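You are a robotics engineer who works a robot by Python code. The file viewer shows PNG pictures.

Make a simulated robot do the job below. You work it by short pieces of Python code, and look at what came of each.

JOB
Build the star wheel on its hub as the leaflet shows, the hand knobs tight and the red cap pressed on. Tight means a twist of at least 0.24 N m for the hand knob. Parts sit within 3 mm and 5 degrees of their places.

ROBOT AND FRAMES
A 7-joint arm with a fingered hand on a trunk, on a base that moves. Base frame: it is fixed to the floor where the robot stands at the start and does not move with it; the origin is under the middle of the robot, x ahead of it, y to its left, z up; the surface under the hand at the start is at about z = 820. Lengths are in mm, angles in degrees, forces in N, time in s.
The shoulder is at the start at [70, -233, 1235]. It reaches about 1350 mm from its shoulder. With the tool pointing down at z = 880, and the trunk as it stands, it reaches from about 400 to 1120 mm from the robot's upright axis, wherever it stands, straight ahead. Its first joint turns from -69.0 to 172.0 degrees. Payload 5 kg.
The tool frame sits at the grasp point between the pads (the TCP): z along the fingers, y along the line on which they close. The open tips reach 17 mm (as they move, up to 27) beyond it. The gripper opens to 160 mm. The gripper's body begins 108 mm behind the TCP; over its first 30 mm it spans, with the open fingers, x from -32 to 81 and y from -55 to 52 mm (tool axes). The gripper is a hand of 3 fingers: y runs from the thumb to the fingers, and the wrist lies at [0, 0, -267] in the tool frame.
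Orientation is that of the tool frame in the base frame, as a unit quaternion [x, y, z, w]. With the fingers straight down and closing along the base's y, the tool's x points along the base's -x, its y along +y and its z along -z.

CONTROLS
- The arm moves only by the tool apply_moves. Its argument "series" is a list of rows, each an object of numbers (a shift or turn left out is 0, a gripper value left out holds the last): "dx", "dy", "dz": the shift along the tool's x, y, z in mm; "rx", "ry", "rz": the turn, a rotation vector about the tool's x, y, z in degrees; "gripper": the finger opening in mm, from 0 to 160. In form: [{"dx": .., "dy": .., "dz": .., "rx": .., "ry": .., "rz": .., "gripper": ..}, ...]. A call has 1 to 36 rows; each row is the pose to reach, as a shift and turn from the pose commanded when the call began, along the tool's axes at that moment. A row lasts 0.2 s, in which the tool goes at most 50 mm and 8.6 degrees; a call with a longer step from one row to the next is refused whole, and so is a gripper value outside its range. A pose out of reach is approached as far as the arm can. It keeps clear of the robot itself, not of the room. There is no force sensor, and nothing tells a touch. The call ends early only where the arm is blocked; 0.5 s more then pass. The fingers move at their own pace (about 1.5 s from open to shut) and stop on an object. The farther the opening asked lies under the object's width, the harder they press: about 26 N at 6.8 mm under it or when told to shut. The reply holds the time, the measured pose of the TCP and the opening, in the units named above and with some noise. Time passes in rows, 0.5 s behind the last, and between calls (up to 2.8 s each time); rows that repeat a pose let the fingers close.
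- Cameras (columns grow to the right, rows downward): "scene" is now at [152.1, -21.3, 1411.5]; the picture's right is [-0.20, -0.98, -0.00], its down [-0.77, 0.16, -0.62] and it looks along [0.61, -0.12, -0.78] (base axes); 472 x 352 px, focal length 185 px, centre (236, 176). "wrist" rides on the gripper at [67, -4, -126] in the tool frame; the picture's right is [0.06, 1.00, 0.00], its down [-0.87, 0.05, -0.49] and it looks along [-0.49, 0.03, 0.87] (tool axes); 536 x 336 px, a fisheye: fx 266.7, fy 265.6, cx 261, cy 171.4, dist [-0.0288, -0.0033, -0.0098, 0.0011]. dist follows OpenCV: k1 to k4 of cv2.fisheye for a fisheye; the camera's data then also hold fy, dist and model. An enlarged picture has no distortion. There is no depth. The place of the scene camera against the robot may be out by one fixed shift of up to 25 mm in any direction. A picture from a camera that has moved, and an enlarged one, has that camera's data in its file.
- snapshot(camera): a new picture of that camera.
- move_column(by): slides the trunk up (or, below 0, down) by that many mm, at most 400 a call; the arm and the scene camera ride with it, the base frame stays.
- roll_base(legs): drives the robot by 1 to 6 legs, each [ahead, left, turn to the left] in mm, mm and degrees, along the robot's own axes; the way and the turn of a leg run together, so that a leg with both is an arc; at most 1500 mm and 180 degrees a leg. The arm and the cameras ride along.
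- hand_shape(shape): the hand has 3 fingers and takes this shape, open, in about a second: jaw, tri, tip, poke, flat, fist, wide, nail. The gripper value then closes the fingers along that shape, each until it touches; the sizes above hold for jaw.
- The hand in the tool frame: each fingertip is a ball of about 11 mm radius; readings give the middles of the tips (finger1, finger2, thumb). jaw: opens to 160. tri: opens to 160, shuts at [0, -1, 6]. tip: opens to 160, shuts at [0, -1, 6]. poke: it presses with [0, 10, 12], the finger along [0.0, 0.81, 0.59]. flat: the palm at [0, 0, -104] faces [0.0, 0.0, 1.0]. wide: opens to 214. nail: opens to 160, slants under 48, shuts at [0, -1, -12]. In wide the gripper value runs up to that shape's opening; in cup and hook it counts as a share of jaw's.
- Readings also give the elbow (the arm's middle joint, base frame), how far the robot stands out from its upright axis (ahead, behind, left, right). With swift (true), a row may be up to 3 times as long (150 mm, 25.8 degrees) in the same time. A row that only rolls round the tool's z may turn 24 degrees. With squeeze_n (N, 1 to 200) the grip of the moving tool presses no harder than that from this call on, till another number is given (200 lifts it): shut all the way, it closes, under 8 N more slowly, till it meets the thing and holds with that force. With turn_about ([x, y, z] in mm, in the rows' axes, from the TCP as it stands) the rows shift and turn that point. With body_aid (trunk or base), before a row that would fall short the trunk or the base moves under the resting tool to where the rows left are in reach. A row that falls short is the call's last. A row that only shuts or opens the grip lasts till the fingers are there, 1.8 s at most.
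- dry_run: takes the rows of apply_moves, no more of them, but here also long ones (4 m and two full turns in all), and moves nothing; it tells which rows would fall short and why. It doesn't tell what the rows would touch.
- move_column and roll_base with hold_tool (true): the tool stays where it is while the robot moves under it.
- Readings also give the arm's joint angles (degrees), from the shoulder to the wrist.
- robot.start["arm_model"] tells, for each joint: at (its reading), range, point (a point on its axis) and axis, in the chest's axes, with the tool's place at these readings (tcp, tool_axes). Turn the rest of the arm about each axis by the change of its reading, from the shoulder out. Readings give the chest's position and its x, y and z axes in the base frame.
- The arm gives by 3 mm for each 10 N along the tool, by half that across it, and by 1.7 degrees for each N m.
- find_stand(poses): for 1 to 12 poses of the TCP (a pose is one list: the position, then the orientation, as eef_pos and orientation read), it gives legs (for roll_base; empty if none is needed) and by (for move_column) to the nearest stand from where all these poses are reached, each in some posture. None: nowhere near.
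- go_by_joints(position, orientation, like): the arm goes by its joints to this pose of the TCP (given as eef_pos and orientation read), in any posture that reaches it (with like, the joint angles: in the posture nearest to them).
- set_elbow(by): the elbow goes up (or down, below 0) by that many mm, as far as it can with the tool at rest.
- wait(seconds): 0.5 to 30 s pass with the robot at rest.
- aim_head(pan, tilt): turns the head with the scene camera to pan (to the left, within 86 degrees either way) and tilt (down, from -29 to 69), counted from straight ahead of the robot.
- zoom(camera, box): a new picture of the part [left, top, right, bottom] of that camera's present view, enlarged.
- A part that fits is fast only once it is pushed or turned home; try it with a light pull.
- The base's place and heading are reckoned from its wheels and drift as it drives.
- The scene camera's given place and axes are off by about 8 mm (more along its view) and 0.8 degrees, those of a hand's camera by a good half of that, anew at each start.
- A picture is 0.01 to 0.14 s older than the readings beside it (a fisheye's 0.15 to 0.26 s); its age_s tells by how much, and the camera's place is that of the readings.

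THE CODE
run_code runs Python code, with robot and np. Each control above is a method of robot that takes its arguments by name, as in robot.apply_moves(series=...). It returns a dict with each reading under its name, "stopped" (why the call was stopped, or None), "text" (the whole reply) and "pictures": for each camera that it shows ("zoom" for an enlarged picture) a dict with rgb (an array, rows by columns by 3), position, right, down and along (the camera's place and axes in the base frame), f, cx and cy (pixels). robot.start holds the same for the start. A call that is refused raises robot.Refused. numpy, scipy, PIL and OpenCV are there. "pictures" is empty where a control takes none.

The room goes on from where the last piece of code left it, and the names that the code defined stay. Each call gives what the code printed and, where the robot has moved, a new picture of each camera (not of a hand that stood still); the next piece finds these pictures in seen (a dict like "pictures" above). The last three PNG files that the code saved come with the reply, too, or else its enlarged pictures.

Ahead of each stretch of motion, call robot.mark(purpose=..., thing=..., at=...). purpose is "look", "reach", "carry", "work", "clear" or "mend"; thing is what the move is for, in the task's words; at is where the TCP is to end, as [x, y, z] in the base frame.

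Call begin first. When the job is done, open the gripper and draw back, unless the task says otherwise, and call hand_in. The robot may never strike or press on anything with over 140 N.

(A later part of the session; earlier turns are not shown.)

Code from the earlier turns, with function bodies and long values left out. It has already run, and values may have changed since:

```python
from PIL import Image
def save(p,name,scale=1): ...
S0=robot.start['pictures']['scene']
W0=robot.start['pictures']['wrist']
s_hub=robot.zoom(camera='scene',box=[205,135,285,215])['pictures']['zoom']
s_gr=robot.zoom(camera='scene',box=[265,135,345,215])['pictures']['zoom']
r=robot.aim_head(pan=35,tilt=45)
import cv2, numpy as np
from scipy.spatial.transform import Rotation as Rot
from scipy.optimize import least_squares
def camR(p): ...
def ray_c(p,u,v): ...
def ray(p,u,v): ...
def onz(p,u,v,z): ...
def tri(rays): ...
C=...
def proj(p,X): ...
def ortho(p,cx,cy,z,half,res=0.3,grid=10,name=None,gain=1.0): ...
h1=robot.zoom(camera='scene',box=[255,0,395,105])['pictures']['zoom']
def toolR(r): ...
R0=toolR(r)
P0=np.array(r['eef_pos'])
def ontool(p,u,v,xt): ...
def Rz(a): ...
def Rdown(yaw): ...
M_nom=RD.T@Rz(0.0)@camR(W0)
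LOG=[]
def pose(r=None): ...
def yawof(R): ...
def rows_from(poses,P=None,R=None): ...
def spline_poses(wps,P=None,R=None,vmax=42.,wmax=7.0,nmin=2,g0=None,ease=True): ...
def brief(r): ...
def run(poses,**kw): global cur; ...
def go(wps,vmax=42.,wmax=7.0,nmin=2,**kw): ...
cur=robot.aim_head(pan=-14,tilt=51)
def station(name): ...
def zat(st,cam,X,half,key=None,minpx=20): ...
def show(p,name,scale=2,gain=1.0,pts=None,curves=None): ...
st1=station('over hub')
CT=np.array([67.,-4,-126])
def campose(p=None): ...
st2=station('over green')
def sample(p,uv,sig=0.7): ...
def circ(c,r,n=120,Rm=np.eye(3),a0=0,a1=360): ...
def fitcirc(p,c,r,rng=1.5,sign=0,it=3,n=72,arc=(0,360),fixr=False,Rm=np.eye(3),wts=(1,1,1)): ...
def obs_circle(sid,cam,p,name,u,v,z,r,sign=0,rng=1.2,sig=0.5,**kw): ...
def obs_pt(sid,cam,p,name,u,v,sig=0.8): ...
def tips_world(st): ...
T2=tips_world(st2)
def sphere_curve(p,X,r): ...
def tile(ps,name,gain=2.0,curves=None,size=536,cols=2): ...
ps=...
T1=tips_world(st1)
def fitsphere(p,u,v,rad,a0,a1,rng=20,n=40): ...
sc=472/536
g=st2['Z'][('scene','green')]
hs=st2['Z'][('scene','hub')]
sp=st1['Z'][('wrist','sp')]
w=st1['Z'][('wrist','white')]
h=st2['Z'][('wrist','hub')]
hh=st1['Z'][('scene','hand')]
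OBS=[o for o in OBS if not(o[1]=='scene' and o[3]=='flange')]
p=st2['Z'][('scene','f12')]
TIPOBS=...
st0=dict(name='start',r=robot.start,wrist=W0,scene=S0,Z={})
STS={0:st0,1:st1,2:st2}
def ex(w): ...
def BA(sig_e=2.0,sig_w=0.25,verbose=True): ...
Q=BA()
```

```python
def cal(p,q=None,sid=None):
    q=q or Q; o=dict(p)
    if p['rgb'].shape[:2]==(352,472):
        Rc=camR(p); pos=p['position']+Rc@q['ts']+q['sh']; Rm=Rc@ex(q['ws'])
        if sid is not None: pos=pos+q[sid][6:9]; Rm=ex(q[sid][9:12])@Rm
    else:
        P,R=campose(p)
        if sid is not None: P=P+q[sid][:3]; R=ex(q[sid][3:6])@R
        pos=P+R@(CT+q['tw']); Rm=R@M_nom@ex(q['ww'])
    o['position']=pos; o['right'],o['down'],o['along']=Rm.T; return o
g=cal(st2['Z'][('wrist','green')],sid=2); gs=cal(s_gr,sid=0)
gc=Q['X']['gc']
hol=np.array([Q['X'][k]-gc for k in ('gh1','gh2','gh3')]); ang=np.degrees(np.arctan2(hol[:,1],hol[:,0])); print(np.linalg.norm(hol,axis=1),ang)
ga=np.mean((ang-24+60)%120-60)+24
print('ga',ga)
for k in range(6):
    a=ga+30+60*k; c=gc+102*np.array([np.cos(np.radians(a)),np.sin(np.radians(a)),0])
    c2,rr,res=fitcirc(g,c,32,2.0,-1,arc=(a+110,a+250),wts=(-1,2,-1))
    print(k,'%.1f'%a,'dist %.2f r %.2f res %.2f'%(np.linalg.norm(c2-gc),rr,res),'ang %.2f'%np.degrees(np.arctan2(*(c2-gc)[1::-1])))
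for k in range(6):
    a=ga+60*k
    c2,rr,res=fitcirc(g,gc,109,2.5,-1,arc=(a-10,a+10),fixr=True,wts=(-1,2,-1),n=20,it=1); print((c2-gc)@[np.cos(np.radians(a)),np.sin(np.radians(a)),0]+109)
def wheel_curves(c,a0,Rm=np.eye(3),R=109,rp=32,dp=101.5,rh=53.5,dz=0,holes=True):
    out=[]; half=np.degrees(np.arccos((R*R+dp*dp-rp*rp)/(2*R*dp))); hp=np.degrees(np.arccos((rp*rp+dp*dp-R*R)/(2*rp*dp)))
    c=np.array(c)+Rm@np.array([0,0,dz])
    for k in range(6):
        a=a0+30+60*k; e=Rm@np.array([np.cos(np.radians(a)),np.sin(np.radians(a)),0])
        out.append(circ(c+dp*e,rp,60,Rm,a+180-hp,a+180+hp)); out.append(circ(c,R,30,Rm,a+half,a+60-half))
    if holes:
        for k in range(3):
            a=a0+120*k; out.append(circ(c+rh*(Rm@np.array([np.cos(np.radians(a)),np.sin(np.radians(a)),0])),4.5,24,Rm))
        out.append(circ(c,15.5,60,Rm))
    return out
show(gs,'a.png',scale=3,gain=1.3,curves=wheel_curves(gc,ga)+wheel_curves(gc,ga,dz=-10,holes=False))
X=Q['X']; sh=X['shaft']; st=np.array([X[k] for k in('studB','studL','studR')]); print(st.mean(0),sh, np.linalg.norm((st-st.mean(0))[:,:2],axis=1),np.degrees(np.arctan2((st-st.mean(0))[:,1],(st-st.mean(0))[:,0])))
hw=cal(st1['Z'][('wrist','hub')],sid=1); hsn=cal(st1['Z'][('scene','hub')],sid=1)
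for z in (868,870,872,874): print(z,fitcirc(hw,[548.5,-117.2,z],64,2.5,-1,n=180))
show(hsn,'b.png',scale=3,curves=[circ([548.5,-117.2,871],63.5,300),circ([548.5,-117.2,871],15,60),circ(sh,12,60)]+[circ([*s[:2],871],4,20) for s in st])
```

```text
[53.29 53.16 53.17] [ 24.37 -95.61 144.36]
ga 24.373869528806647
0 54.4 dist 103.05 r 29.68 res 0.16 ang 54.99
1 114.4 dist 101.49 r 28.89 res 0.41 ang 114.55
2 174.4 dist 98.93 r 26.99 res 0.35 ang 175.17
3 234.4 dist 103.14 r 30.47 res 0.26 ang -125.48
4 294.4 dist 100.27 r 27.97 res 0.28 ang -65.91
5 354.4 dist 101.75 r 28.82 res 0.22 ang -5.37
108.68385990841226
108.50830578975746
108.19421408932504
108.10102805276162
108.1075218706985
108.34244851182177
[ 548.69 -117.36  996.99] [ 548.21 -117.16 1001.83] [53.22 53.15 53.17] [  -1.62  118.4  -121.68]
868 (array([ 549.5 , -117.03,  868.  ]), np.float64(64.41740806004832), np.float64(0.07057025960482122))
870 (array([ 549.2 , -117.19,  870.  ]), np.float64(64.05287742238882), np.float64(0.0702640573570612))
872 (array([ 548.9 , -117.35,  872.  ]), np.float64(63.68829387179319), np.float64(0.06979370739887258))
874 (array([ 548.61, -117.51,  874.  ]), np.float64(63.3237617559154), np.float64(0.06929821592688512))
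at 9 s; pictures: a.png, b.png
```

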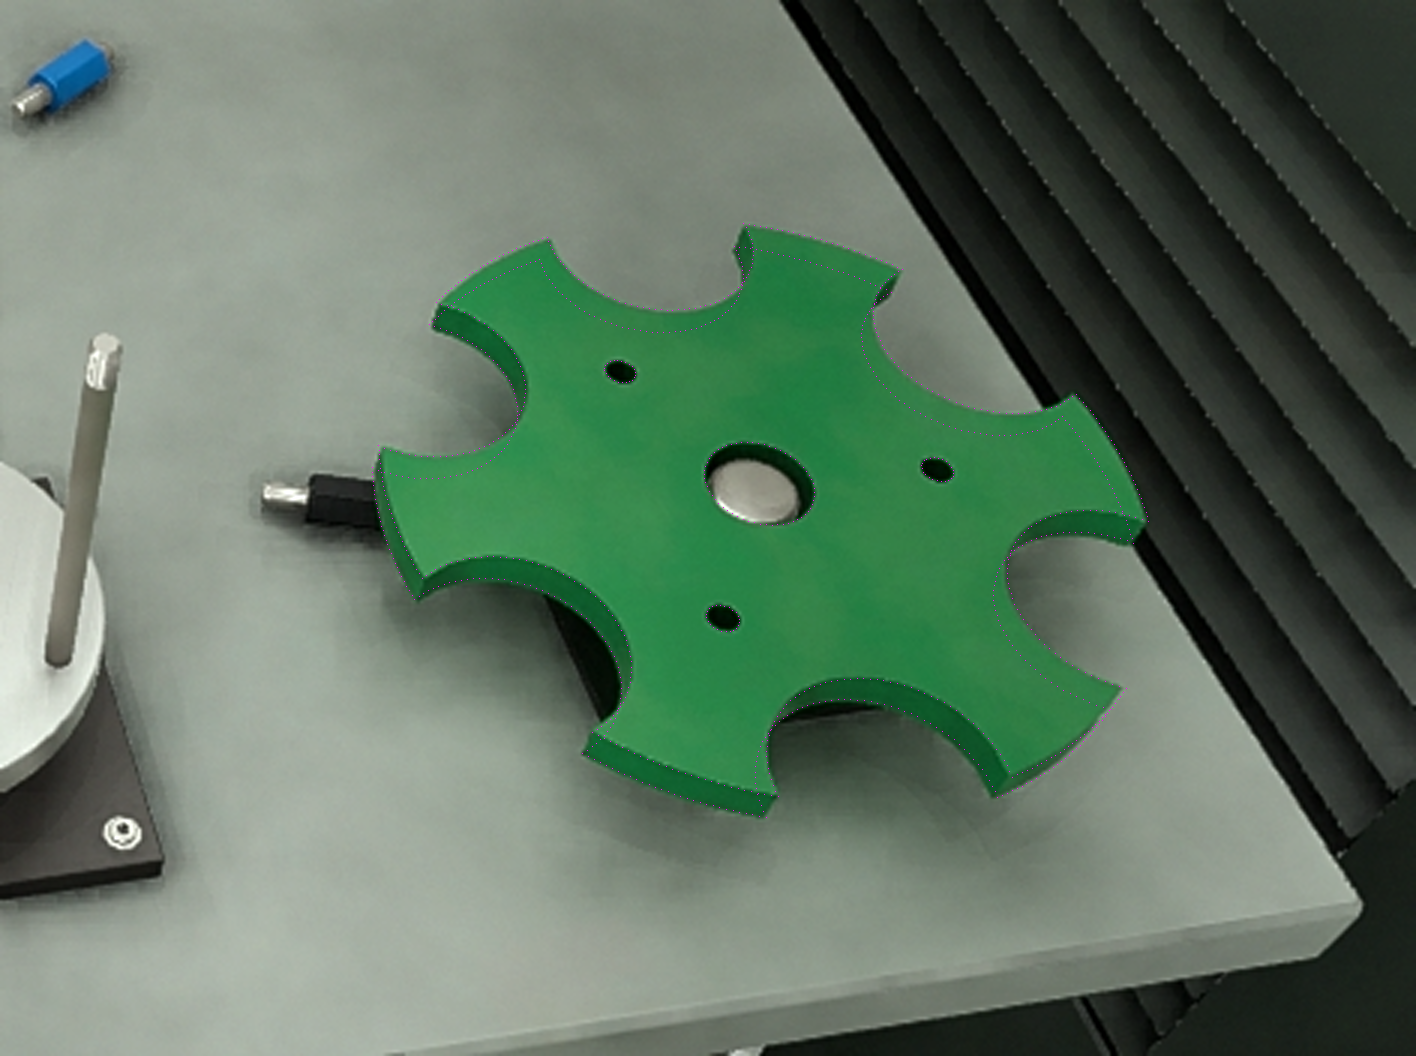

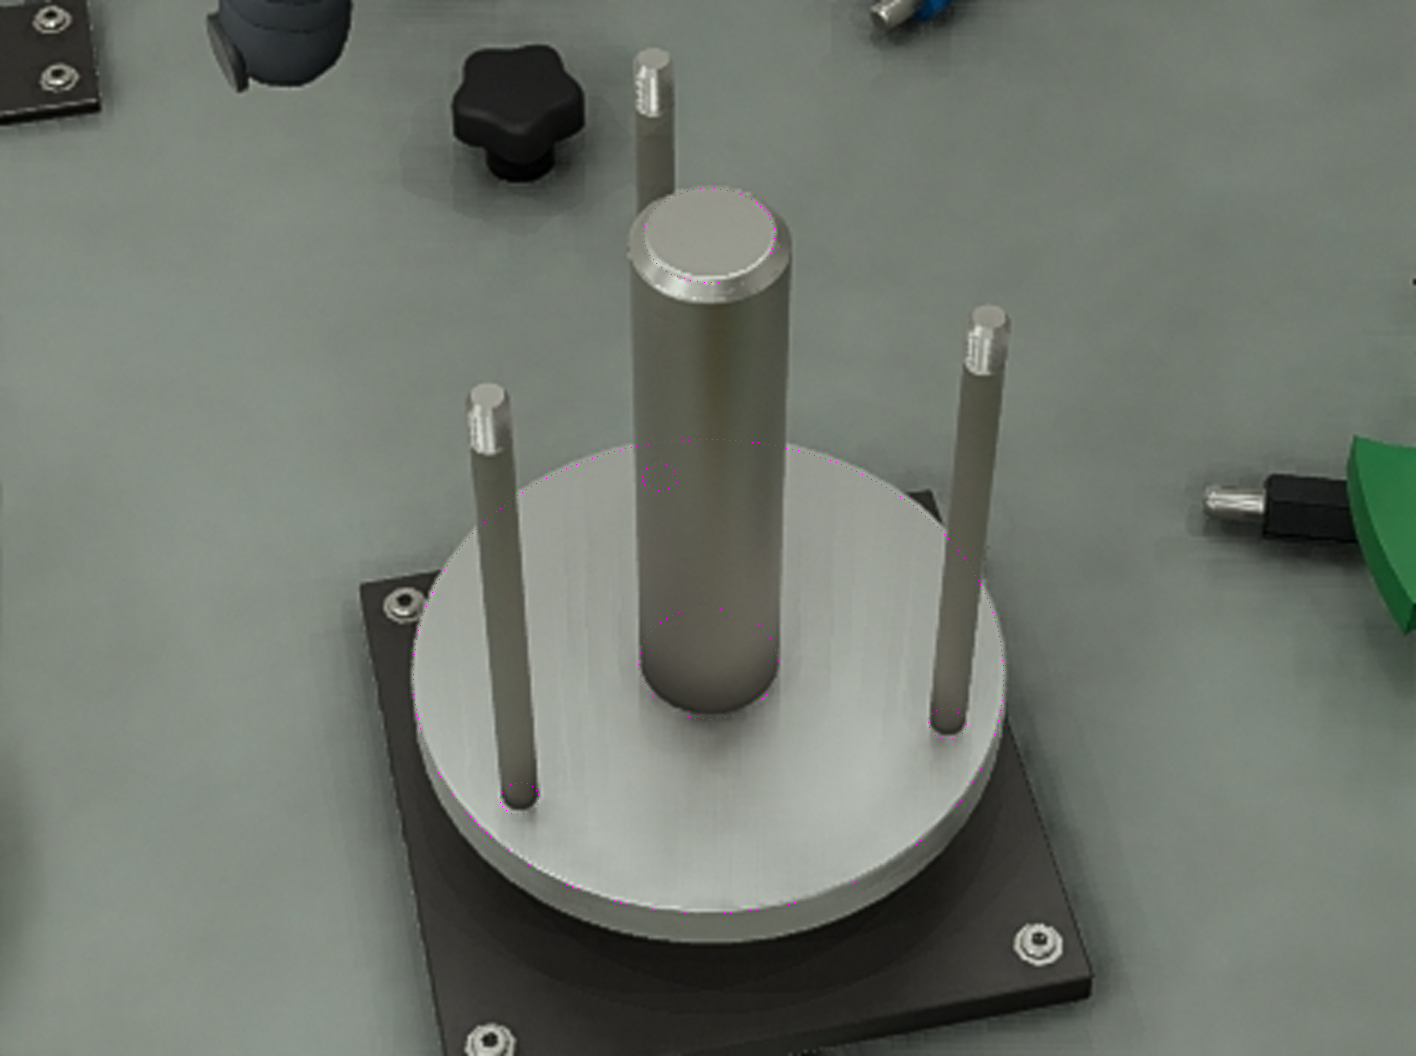

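```python
def Ry(a): return Rot.from_euler('y',a,degrees=True).as_matrix()
def Rx(a): return Rot.from_euler('x',a,degrees=True).as_matrix()
def truepose(sid=None):
    P,R=campose()
    if sid is not None: P=P+Q[sid][:3]; R=ex(Q[sid][3:6])@R
    return P,R
def go(wps,base=None,vmax=42.,wmax=7.0,nmin=2,tail=[],dry=False,**kw):
    global cur
    P,R=base if base is not None else campose()
    poses=spline_poses(wps,P,R,vmax=vmax,wmax=wmax,nmin=nmin)+list(tail)
    return run(poses,(P,R),dry=dry,**kw)
SKIP=('clock','eef_pos','orientation','gripper_width','shape','fingertips','joint angles','elbow','trunk travel left (down, up)','robot x, y, heading','stands out','chest position','chest axes','head pan, tilt')
def run(poses,base=None,dry=False,**kw):
    global cur
    P,R=base if base is not None else campose()
    rows=rows_from(poses,P,R)
    assert len(rows)<=36,len(rows)
    if dry:
        print(len(rows),'rows:',robot.dry_run(series=rows)['text']); return
    cur=robot.apply_moves(series=rows,**kw); LOG.append(cur); brief(cur)
    extra=[l for l in cur['text'].split('\n') if l.split(':')[0] not in SKIP]
    if extra: print('   !!',extra)
    P2,R2=campose(); print('   campose',P2,'yaw %.2f'%yawof(R2),'err to goal',P2-poses[-1][0],Rot.from_matrix(R2@poses[-1][1].T).as_rotvec(degrees=True))
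    return cur
TILT=6.5
Rg=Rdown(ga)@Ry(TILT)
Pg=np.array([gc[0],gc[1],866.9])+2.3*Rg[:,1]-Rg@np.array([0,-1.1,9.5])
print(Pg,Rg[:,2])
base=truepose(2)
Rh=Rdown(-1.63)@Ry(TILT)
for p,Rm in [(Pg,Rg),((550,-114,1030),Rh),((550,-114,900),Rh)]:
    print(robot.dry_run(series=rows_from([(p,Rm,None)],*base))['text'])
robot.mark(purpose='reach',thing='green star wheel',at=[round(float(v)) for v in Pg])
go([(Pg+[0,0,22],Rg,None),(Pg,Rg,None)],base=base,vmax=16,wmax=3)
st3=station('green grasp open')
a=zat(st3,'wrist',gc,125,'green'); c=zat(st3,'scene',gc+[0,0,10],110,'green'); zat(st3,'wrist',gc,65,'gc')
show(cal(a),'a.png',gain=1.5,curves=wheel_curves(gc,ga,R=108.4));show(cal(c),'b.png',gain=1.3,curves=wheel_curves(gc,ga,R=108.4))
```

```text
[ 541.15 -374.59  876.34] [-0.1  -0.05 -0.99]
every row is in reach
fingertips at the last pose, as now bent (base frame): [[491.0, -299.0, 872.0], [518.0, -287.0, 869.0], [580.0, -459.0, 872.0]]
every row is in reach
fingertips at the last pose, as now bent (base frame): [[537.0, -24.0, 1026.0], [567.0, -25.0, 1022.0], [547.0, -206.0, 1025.0]]
every row is in reach
fingertips at the last pose, as now bent (base frame): [[537.0, -24.0, 896.0], [567.0, -25.0, 892.0], [548.0, -206.0, 895.0]]
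t 10.4 pos [543.7, -374.0, 876.2] yaw 24.40 zax [-10.18  -4.86 -99.36] g 160.0 tips [[15.0, 90.4, 5.3], [-15.1, 89.9, 6.1], [0.6, -92.4, 4.8]] 
   j [125.0, 55.7, -135.9, 129.5, -71.1, 8.9, 42.0] chest [4.5, -6.7, 1235.5] xy [-0.2, 2.1, -0.1] stopped None
   !! ["joints allow a turn about the tool's z of: [130.0, -210.0]"]
   campose [ 542.9  -374.12  877.  ] yaw 24.53 err to goal [1.74 0.46 0.66] [-0.12 -0.16  0.16]
cam in tool [  68.02   -3.78 -126.63] rot diff [ 0.07 -0.07 -0.12]
at 10 s; pictures: scene, wrist, a.png, b.png
```

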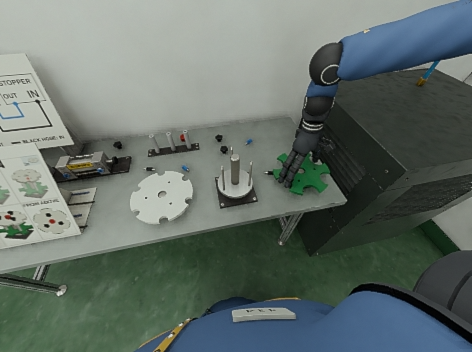

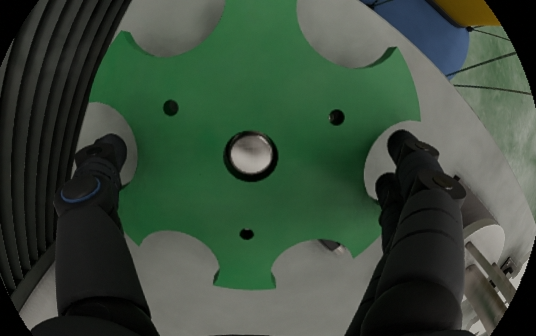

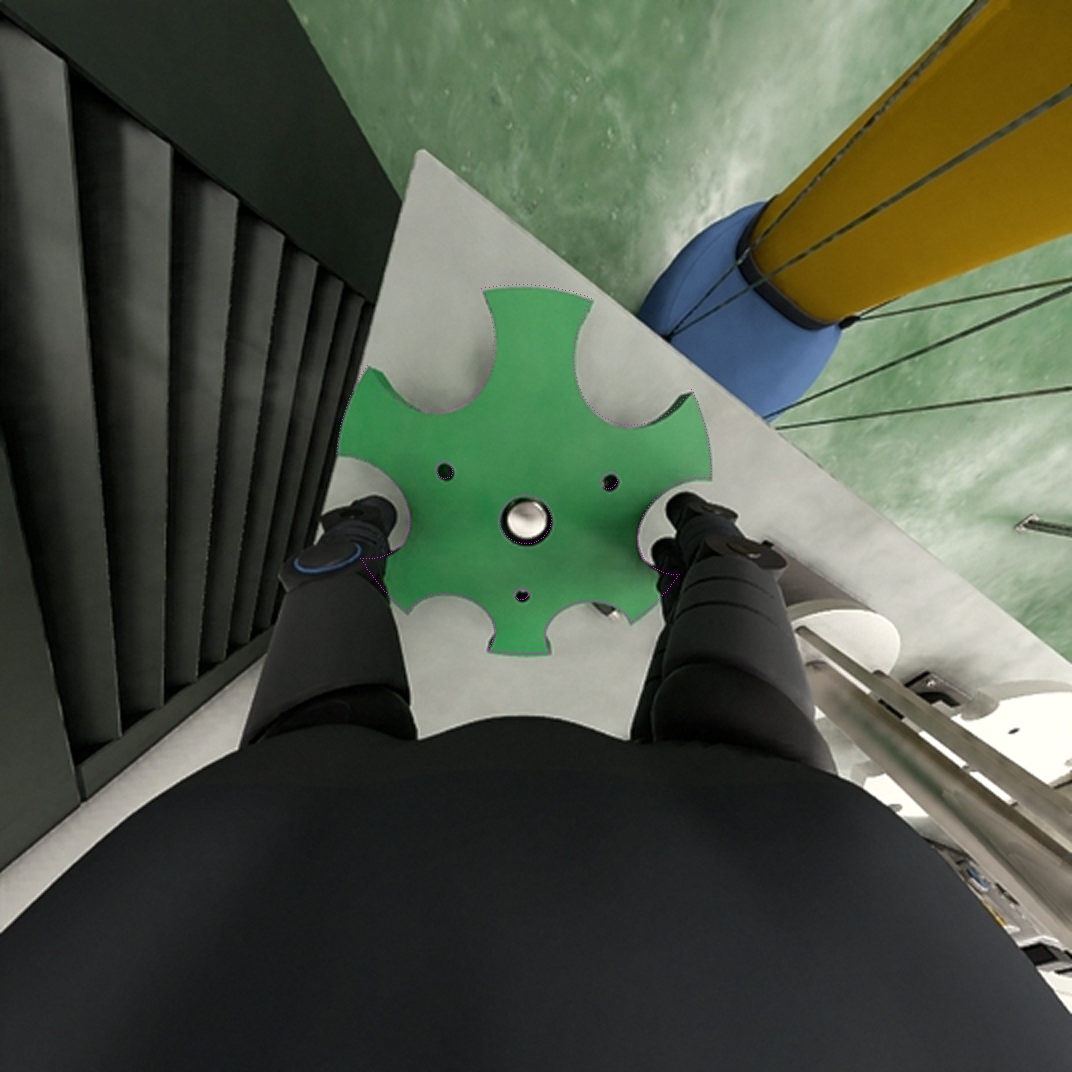

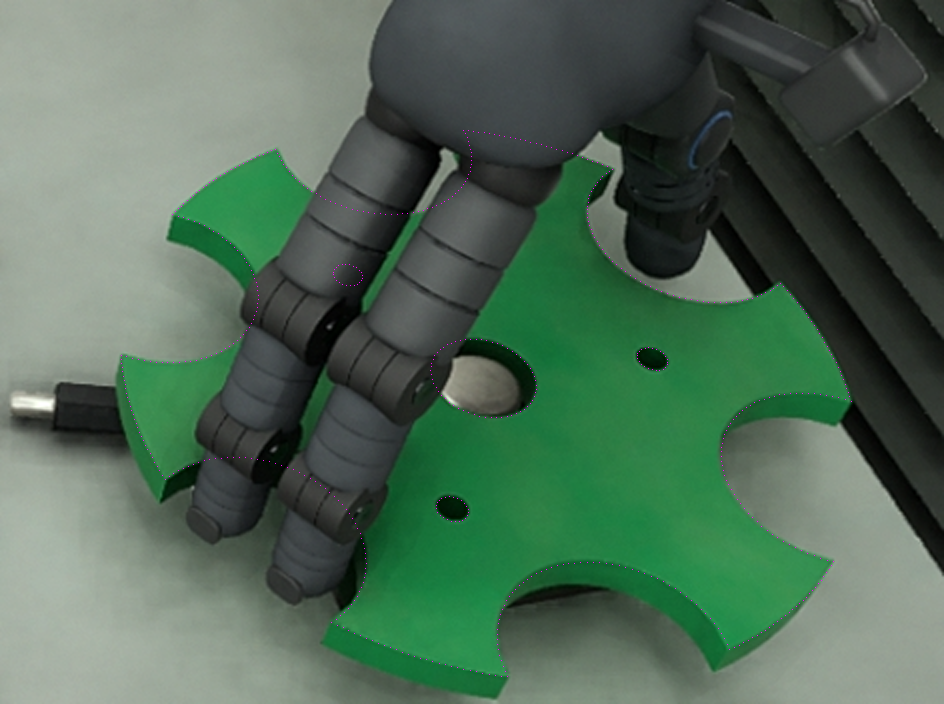

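```python
def plate_model(R,rp,dp,rh=53.2,rs=4.5,rc=15.5):
    pts=[];nrm=[]
    half=np.degrees(np.arccos((R*R+dp*dp-rp*rp)/(2*R*dp))); hp=np.degrees(np.arccos((rp*rp+dp*dp-R*R)/(2*rp*dp)))
    def add(c,r,a0,a1,n,s):
        a=np.radians(np.linspace(a0,a1,n)); e=np.c_[np.cos(a),np.sin(a),0*a]; pts.append(c+r*e); nrm.append(s*e)
    u=lambda a: np.array([np.cos(np.radians(a)),np.sin(np.radians(a)),0])
    for k in range(6):
        a=30+60*k; add(dp*u(a),rp,a+180-hp+6,a+180+hp-6,24,-1); add(0*u(a),R,a+half+1.5,a+60-half-1.5,14,1)
    for k in range(3): add(rh*u(120*k),rs,0,345,24,-1)
    add(0*u(0),rc,0,352,45,-1)
    return np.vstack(pts),np.vstack(nrm)
def edges(p,X,N,rng,thr=6):
    t=np.linspace(-rng,rng,41); H,W=p['rgb'].shape[:2]
    Y=X[:,None,:]+N[:,None,:]*t[None,:,None]; uv=proj(p,Y.reshape(-1,3)).reshape(len(X),41,2)
    I=sample(p,uv); G=np.linalg.norm(np.gradient(I,axis=1),axis=2)/np.maximum(np.linalg.norm(np.gradient(uv,axis=1),axis=2),1e-6)
    ok=(uv[...,0].min(1)>2)&(uv[...,0].max(1)<W-2)&(uv[...,1].min(1)>2)&(uv[...,1].max(1)<H-2)
    E=np.zeros((len(X),2))
    for j in range(len(X)):
        if not ok[j]: continue
        g=G[j]; pk=[i for i in range(2,39) if g[i]>=g[i-1] and g[i]>=g[i+1] and g[i]>max(thr*0.5,0.25*g.max())]
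        if not pk: ok[j]=False; continue
        i=pk[0]; m=g-0.7*g[i]; lo=hi=i
        while lo>0 and m[lo-1]>0 and g[lo-1]<=g[lo]: lo-=1
        while hi<40 and m[hi+1]>0 and g[hi+1]<=g[hi]: hi+=1
        w=m[lo:hi+1]; E[j]=(uv[j,lo:hi+1]*w[:,None]).sum(0)/w.sum()
    return E,ok,I[:,2]
def fitplate(pics,c,Rm,model,isface,rngs=(3,1.5,0.9),dof=6,verbose=True,thr=6):
    pts,nrm=model; c=np.array(c,float)
    for rng in rngs:
        data=[]
        for p in pics:
            mmpx=np.linalg.norm(c-p['position'])/p['f']
            E,ok,Iin=edges(p,c+pts@Rm.T,nrm@Rm.T,max(rng,2.5*mmpx),thr); ok&=isface(Iin)
            D=np.array([ray_c(p,*e) for e in E[ok]])@camR(p).T
            data.append((np.array(p['position']),D,pts[ok],nrm[ok],mmpx))
        def f(x):
            x=np.r_[x,np.zeros(7-len(x))]
            R2=Rm@ex([x[4],x[5],x[2]]); c2=c+np.array([x[0],x[1],x[3]]); out=[]
            for o,D,P,N,mmpx in data:
                ol=R2.T@(o-c2); Dl=D@R2; Y=ol+Dl*(-ol[2]/Dl[:,2])[:,None]
                out.append(((Y-P)*N).sum(1)/max(mmpx,0.15))
            return np.concatenate(out)
        s=least_squares(f,np.zeros(dof),loss='cauchy',f_scale=0.5*max(1,rng)); x=np.r_[s.x,np.zeros(7-dof)]
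        Rm=Rm@ex([x[4],x[5],x[2]]); c=c+np.array([x[0],x[1],x[3]])
    if verbose: print('  fit c',c,'yaw %.2f'%np.degrees(np.arctan2(Rm[1,0],Rm[0,0])),'tilt(deg)',np.degrees(Rm[:2,2]),'n',[len(d[1]) for d in data],'med res px %.2f'%np.median(abs(s.fun)))
    return c,Rm,np.mean(np.log1p((s.fun/0.5)**2))
isgreen=lambda I:(I[:,1]>1.35*I[:,0])&(I[:,1]>35)
pics2=[cal(st2['Z'][('wrist',k)],sid=2) for k in('green','gc')]
best=None
for R_,rp,dp in [(108.4,32,101.5),(108.4,31.7,101.3),(108.4,31.5,101),(108.4,32,101.8),(108.4,32.3,101.8),(108.7,32,101.5),(108.1,32,101.5),(108.4,31.5,101.3)]:
    c_,R__,cost=fitplate(pics2,gc,Rz(ga),plate_model(R_,rp,dp),isgreen,rngs=(1.2,0.9)); print(R_,rp,dp,cost)
    if best is None or cost<best[0]: best=(cost,R_,rp,dp)
GM=plate_model(*best[1:]); print(best)
pics3=[cal(st3['Z'][('wrist',k)]) for k in('green','gc')]
c_,R_,_=fitplate(pics3,gc,Rz(ga),GM,isgreen)
P,R=campose(); print('wheel in tool',R.T@(c_-P),'wanted',Rg.T@(gc-Pg))
fitplate([cal(st3['Z'][('scene','green')])],gc,Rz(ga),GM,isgreen,dof=3);
```

```text
fit c [ 541.76 -377.97  870.91] yaw 24.41 tilt(deg) [-0.24 -0.07] n [344, 214] med res px 0.36
108.4 32 101.5 0.7953025698352656
  fit c [ 541.73 -377.99  870.98] yaw 24.42 tilt(deg) [-0.22 -0.07] n [345, 214] med res px 0.37
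108.4 31.7 101.3 0.8898631274425123
  fit c [ 541.74 -377.99  870.98] yaw 24.43 tilt(deg) [-0.2  -0.06] n [345, 214] med res px 0.38
108.4 31.5 101 0.866339795496967
  fit c [ 541.72 -377.99  871.01] yaw 24.44 tilt(deg) [-0.23 -0.07] n [344, 186] med res px 0.33
108.4 32 101.8 0.8307128732262485
  fit c [ 541.75 -377.98  870.93] yaw 24.38 tilt(deg) [-0.24 -0.09] n [345, 214] med res px 0.36
108.4 32.3 101.8 0.8066617656647832
  fit c [ 541.92 -377.87  870.43] yaw 24.40 tilt(deg) [-0.22 -0.07] n [344, 215] med res px 0.33
108.7 32 101.5 0.7079756705736466
  fit c [ 541.61 -378.06  871.36] yaw 24.40 tilt(deg) [-0.26 -0.07] n [344, 211] med res px 0.39
108.1 32 101.5 0.8885178672230778
  fit c [ 541.7  -378.01  871.08] yaw 24.44 tilt(deg) [-0.2  -0.07] n [345, 175] med res px 0.33
108.4 31.5 101.3 0.8495179793689687
(np.float64(0.7079756705736466), 108.7, 32, 101.5)
  fit c [ 542.46 -377.16  871.73] yaw 24.19 tilt(deg) [-0.4  -0.06] n [326, 221] med res px 0.28
wheel in tool [ 1.06 -2.56  5.44] wanted [ 0.51 -3.4   5.07]
  fit c [ 541.84 -378.21  871.36] yaw 24.34 tilt(deg) [0. 0.] n [260] med res px 0.51
at 10 s; pictures: none, as the robot has not moved
```

```python
def grip(g,**kw):
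    global cur
    cur=robot.apply_moves(series=[dict(gripper=float(g))],**kw); LOG.append(cur); brief(cur); return cur
grip(120)
st4=station('green closed')
a=zat(st4,'wrist',gc,100,'green'); zat(st4,'wrist',gc,65,'gc'); c=zat(st4,'scene',gc+[0,0,10],110,'green')
c4,R4,_=fitplate([cal(st4['Z'][('wrist',k)]) for k in('green','gc')],c_,R_,GM,isgreen)
P,R=campose(); print(P,'wheel in tool',R.T@(c4-P))
show(cal(c),'b.png',gain=1.3,curves=wheel_curves(gc,ga,R=108.4))
```

```text
t 11.7 pos [542.5, -374.8, 877.3] yaw 24.41 zax [-10.14  -5.05 -99.36] g 140.7 tips [[15.0, 79.7, 7.1], [-15.0, 80.1, 6.4], [-0.4, -80.5, 6.2]] 
   j [125.1, 55.6, -135.9, 129.6, -71.1, 8.8, 42.1] chest [4.3, -6.5, 1235.5] xy [-0.2, 2.1, -0.1] stopped None
cam in tool [  66.     -2.7  -125.32] rot diff [ 0.08 -0.06 -0.09]
  fit c [ 542.78 -377.24  870.62] yaw 23.87 tilt(deg) [-0.18 -0.  ] n [309, 209] med res px 0.35
[ 542.94 -373.25  876.56] wheel in tool [ 1.12 -3.53  6.12]
at 12 s; pictures: scene, wrist, b.png
```

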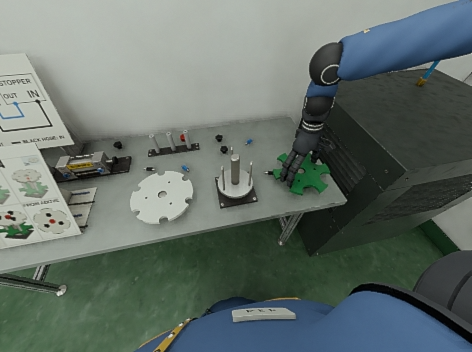

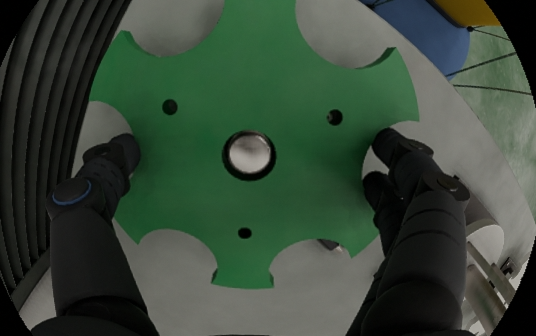

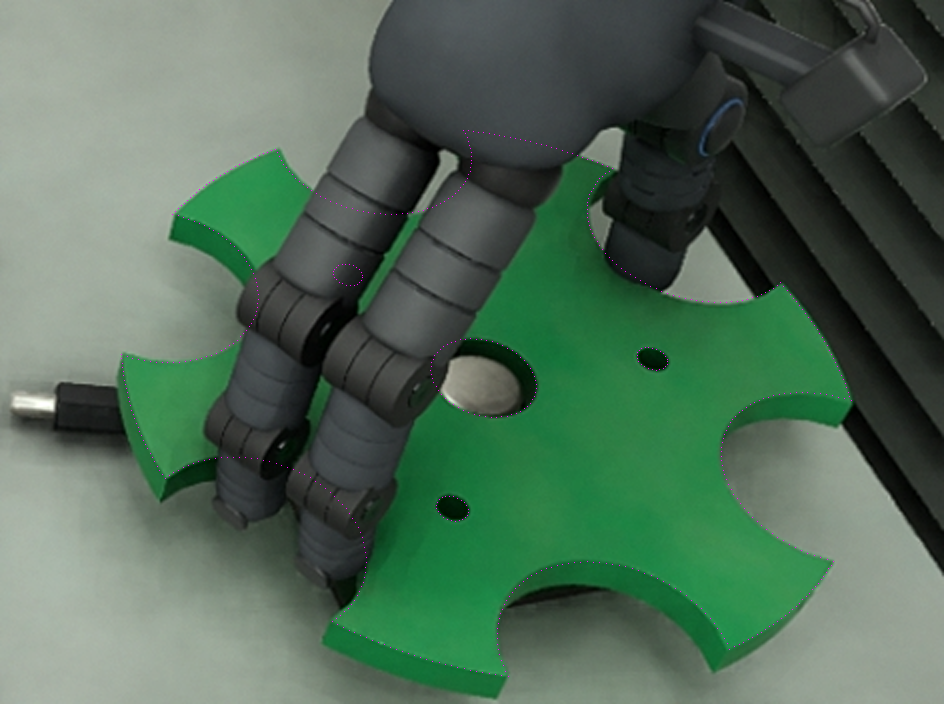

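```python
robot.mark(purpose='mend',thing='green star wheel',at=[543,-374,872])
P,R=campose()
run([(P,R,150),(P+[0,0,-2],R,150),(P+[0,0,-4],R,150),(P+[0,0,-4],R,120)])
st4=station('green closed')
a=zat(st4,'wrist',gc,100,'green'); zat(st4,'wrist',gc,65,'gc'); c=zat(st4,'scene',gc+[0,0,10],110,'green')
c4,R4,_=fitplate([cal(st4['Z'][('wrist',k)]) for k in('green','gc')],c_,R_,GM,isgreen)
P,R=campose(); print(P,'wheel in tool',R.T@(c4-P))
show(cal(c),'b.png',gain=1.3,curves=wheel_curves(gc,ga,R=108.4))
```

```text
t 14.2 pos [542.4, -374.3, 873.7] yaw 24.41 zax [ -9.95  -5.01 -99.38] g 141.1 tips [[15.0, 79.7, 7.1], [-15.0, 80.1, 6.4], [-0.4, -80.5, 6.2]] 
   j [124.6, 55.6, -135.9, 129.5, -70.9, 8.4, 42.1] chest [4.3, -6.6, 1235.6] xy [-0.2, 2.1, -0.1] stopped None
   !! ["joints allow a turn about the tool's z of: [130.0, -210.0]"]
   campose [ 543.33 -375.3   872.85] yaw 24.53 err to goal [ 0.39 -2.05  0.29] [-0.03 -0.13  0.02]
cam in tool [  66.58   -5.11 -125.15] rot diff [ 0.14 -0.05 -0.1 ]
  fit c [ 543.18 -379.62  871.19] yaw 23.82 tilt(deg) [-0.3   0.12] n [307, 205] med res px 0.35
[ 543.33 -375.3   872.85] wheel in tool [ 1.72 -3.85  1.89]
at 14 s; pictures: scene, wrist, b.png
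```

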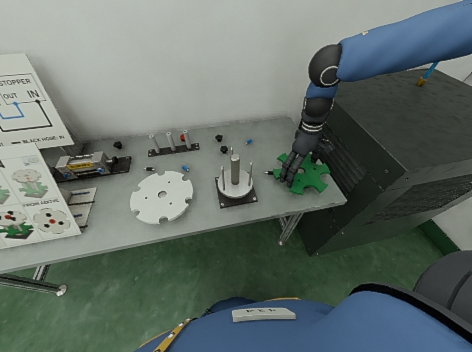

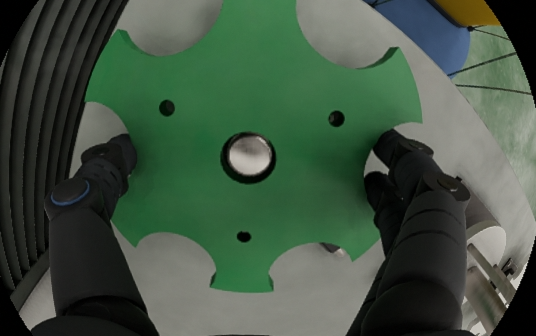

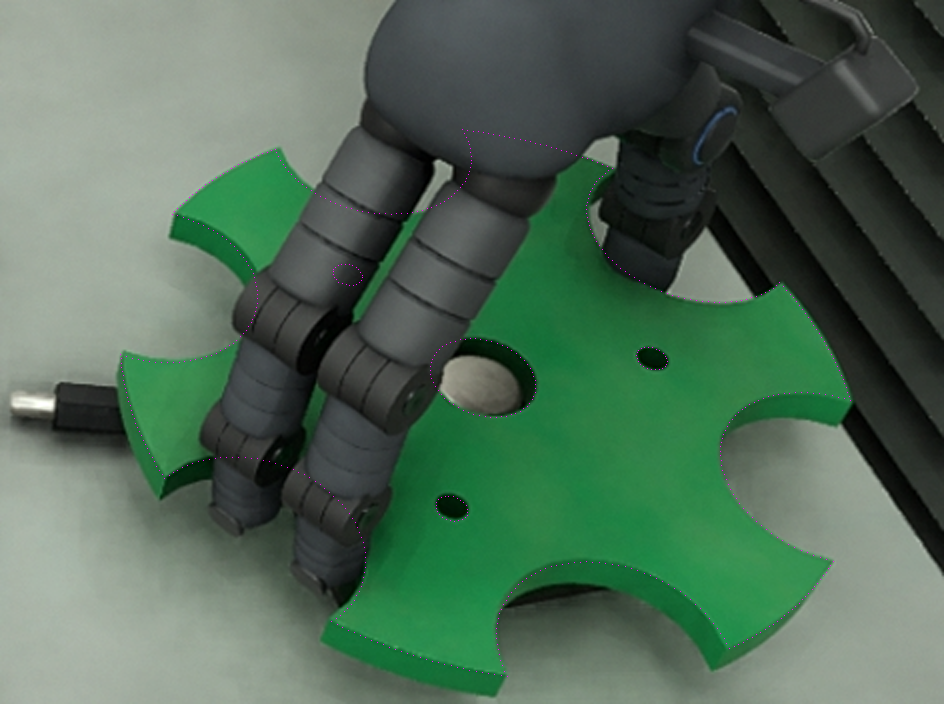

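```python
P,R=campose()
cT=R.T@(c4-P); RT=R.T@R4
def tool_for(c,Rm): 
    Rt=Rm@RT.T; return np.array(c)-Rt@cT,Rt
HUB=np.array([548.6,-117.3]); HA=-1.63
Pt,Rt=tool_for([*HUB,884],Rz(HA))
robot.mark(purpose='carry',thing='green star wheel',at=[round(float(v)) for v in Pt])
run([(P+[0,0,z],R,None) for z in (3,9,20,36,52,60)],(P,R))
def inhand(name,model,isface,keys=((100,'green'),(65,'gc'))):
    global cT,RT
    st=station(name); P,R=campose(st['wrist']); c=P+R@cT
    pics=[cal(zat(st,'wrist',c,h,k)) for h,k in keys]
    c2,R2,_=fitplate(pics,c,R@RT,model,isface)
    old=(cT,RT); cT=R.T@(c2-P); RT=R.T@R2
    print('in tool',cT,'change',cT-old[0],Rot.from_matrix(RT@old[1].T).as_rotvec(degrees=True))
    return st,c2,R2
st5,c5,R5=inhand('green lifted',GM,isgreen)
```

```text
t 15.7 pos [542.0, -374.9, 932.2] yaw 24.41 zax [ -9.99  -4.82 -99.38] g 140.1 tips [[15.0, 79.7, 7.1], [-15.0, 80.1, 6.4], [0.4, -81.2, 5.6]] 
   j [130.8, 56.1, -134.6, 130.4, -74.4, 14.5, 41.9] chest [5.1, -6.3, 1234.9] xy [-0.2, 2.1, -0.1] stopped None
   !! ["joints allow a turn about the tool's z of: [130.0, -210.0]"]
   campose [ 541.99 -374.61  931.84] yaw 24.52 err to goal [-1.33  0.7  -1.  ] [ 0.26  0.15 -0.01]
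cam in tool [  66.84   -3.98 -125.65] rot diff [-0.05  0.   -0.12]
  fit c [ 541.82 -378.6   930.2 ] yaw 23.85 tilt(deg) [-0.5  -0.28] n [308, 206] med res px 0.36
in tool [ 1.62 -3.55  1.83] change [-0.1   0.3  -0.05] [ 0.02 -0.37 -0.05]
at 16 s; pictures: scene, wrist, 107_zoom.png, 108_zoom.png
```

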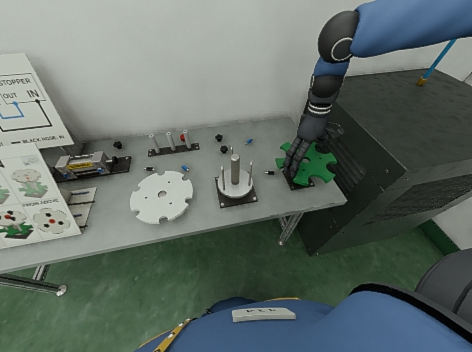

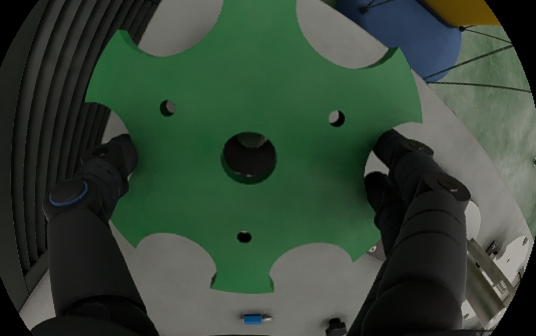

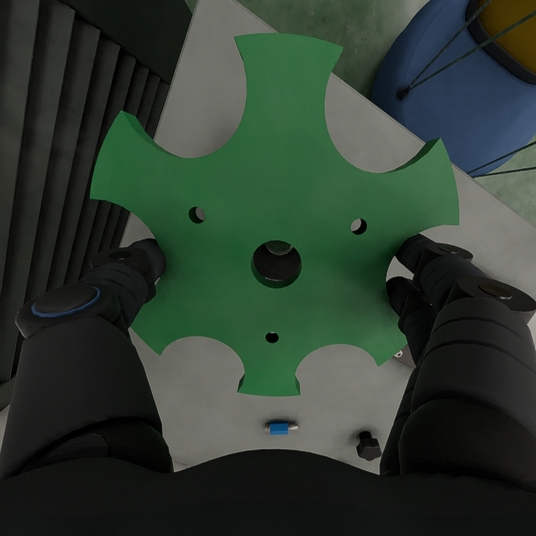

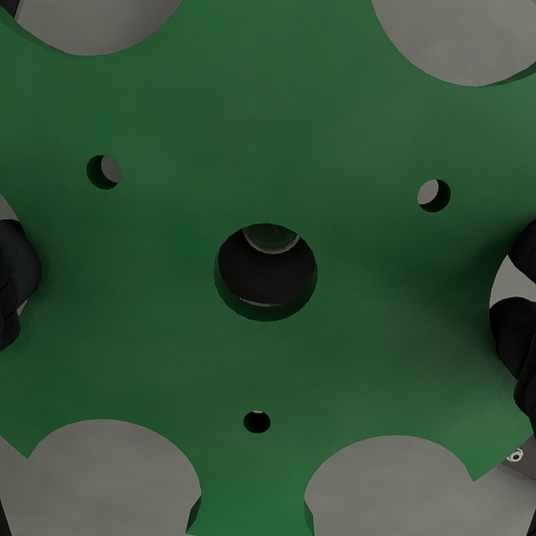

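```python
P,R=campose()
def Wp(x,y,z,a): 
    p,Rm=tool_for([x,y,z],ex([0,-0.25,0])@Rz(a)); return (p,Rm,None)
go([Wp(542,-365,1000,20),Wp(544,-290,1043,12),Wp(548,-150,1043,0),Wp(*HUB,1034,HA),Wp(*HUB,1019,HA)],vmax=32,wmax=6)
st6,c6,R6=inhand('green over hub',GM,isgreen)
a=zat(st6,'wrist',c6+[0,0,-8],28,'ctr'); b=zat(st6,'scene',[*HUB,950],130,'hub'); 
STUD=lambda z,a=None: np.array([[HUB[0]+53.2*np.cos(np.radians((HA if a is None else a)+120*k)),HUB[1]+53.2*np.sin(np.radians((HA if a is None else a)+120*k)),z] for k in range(3)])
def hub_curves(): return [circ([*HUB,1001.8],12,80),circ([*HUB,871.5],63.7,300)]+[circ(s,3,20) for s in STUD(997)]+[circ(Q['X']['hubscr%d'%i],5,20) for i in (1,2,3,4)]
show(cal(a),'a.png',gain=1.3,curves=hub_curves()+wheel_curves(c6,0,R6,R=108.7))
show(cal(b),'b.png',scale=3,gain=1.2,curves=hub_curves()+wheel_curves(c6,0,R6,R=108.7))
show(cal(st6['Z'][('wrist','green')]),'c.png',gain=1.3,curves=hub_curves())
```

```text
t 18.8 pos [550.9, -114.6, 1022.0] yaw -1.03 zax [-11.98   0.11 -99.28] g 139.7 tips [[15.0, 79.7, 7.1], [-15.0, 80.1, 6.4], [0.4, -81.2, 5.6]] 
   j [127.6, 32.4, -116.6, 128.9, -66.3, 27.7, 94.5] chest [5.0, -4.1, 1235.0] xy [-0.2, 2.1, -0.1] stopped None
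   !! ["joints allow a turn about the tool's z of: [80.0, -270.0]"]
   campose [ 550.49 -113.12 1021.39] yaw -0.92 err to goal [0.01 0.66 0.77] [-0.08  0.06  0.05]
cam in tool [  67.66   -2.28 -125.19] rot diff [ 0.16 -0.14 -0.1 ]
  fit c [ 548.92 -116.66 1019.69] yaw -1.38 tilt(deg) [-0.27  0.06] n [312, 207] med res px 0.38
in tool [ 1.3  -3.56  1.88] change [-0.32 -0.01  0.04] [ 0.01 -0.08 -0.2 ]
at 19 s; pictures: scene, wrist, a.png, b.png, c.png
```

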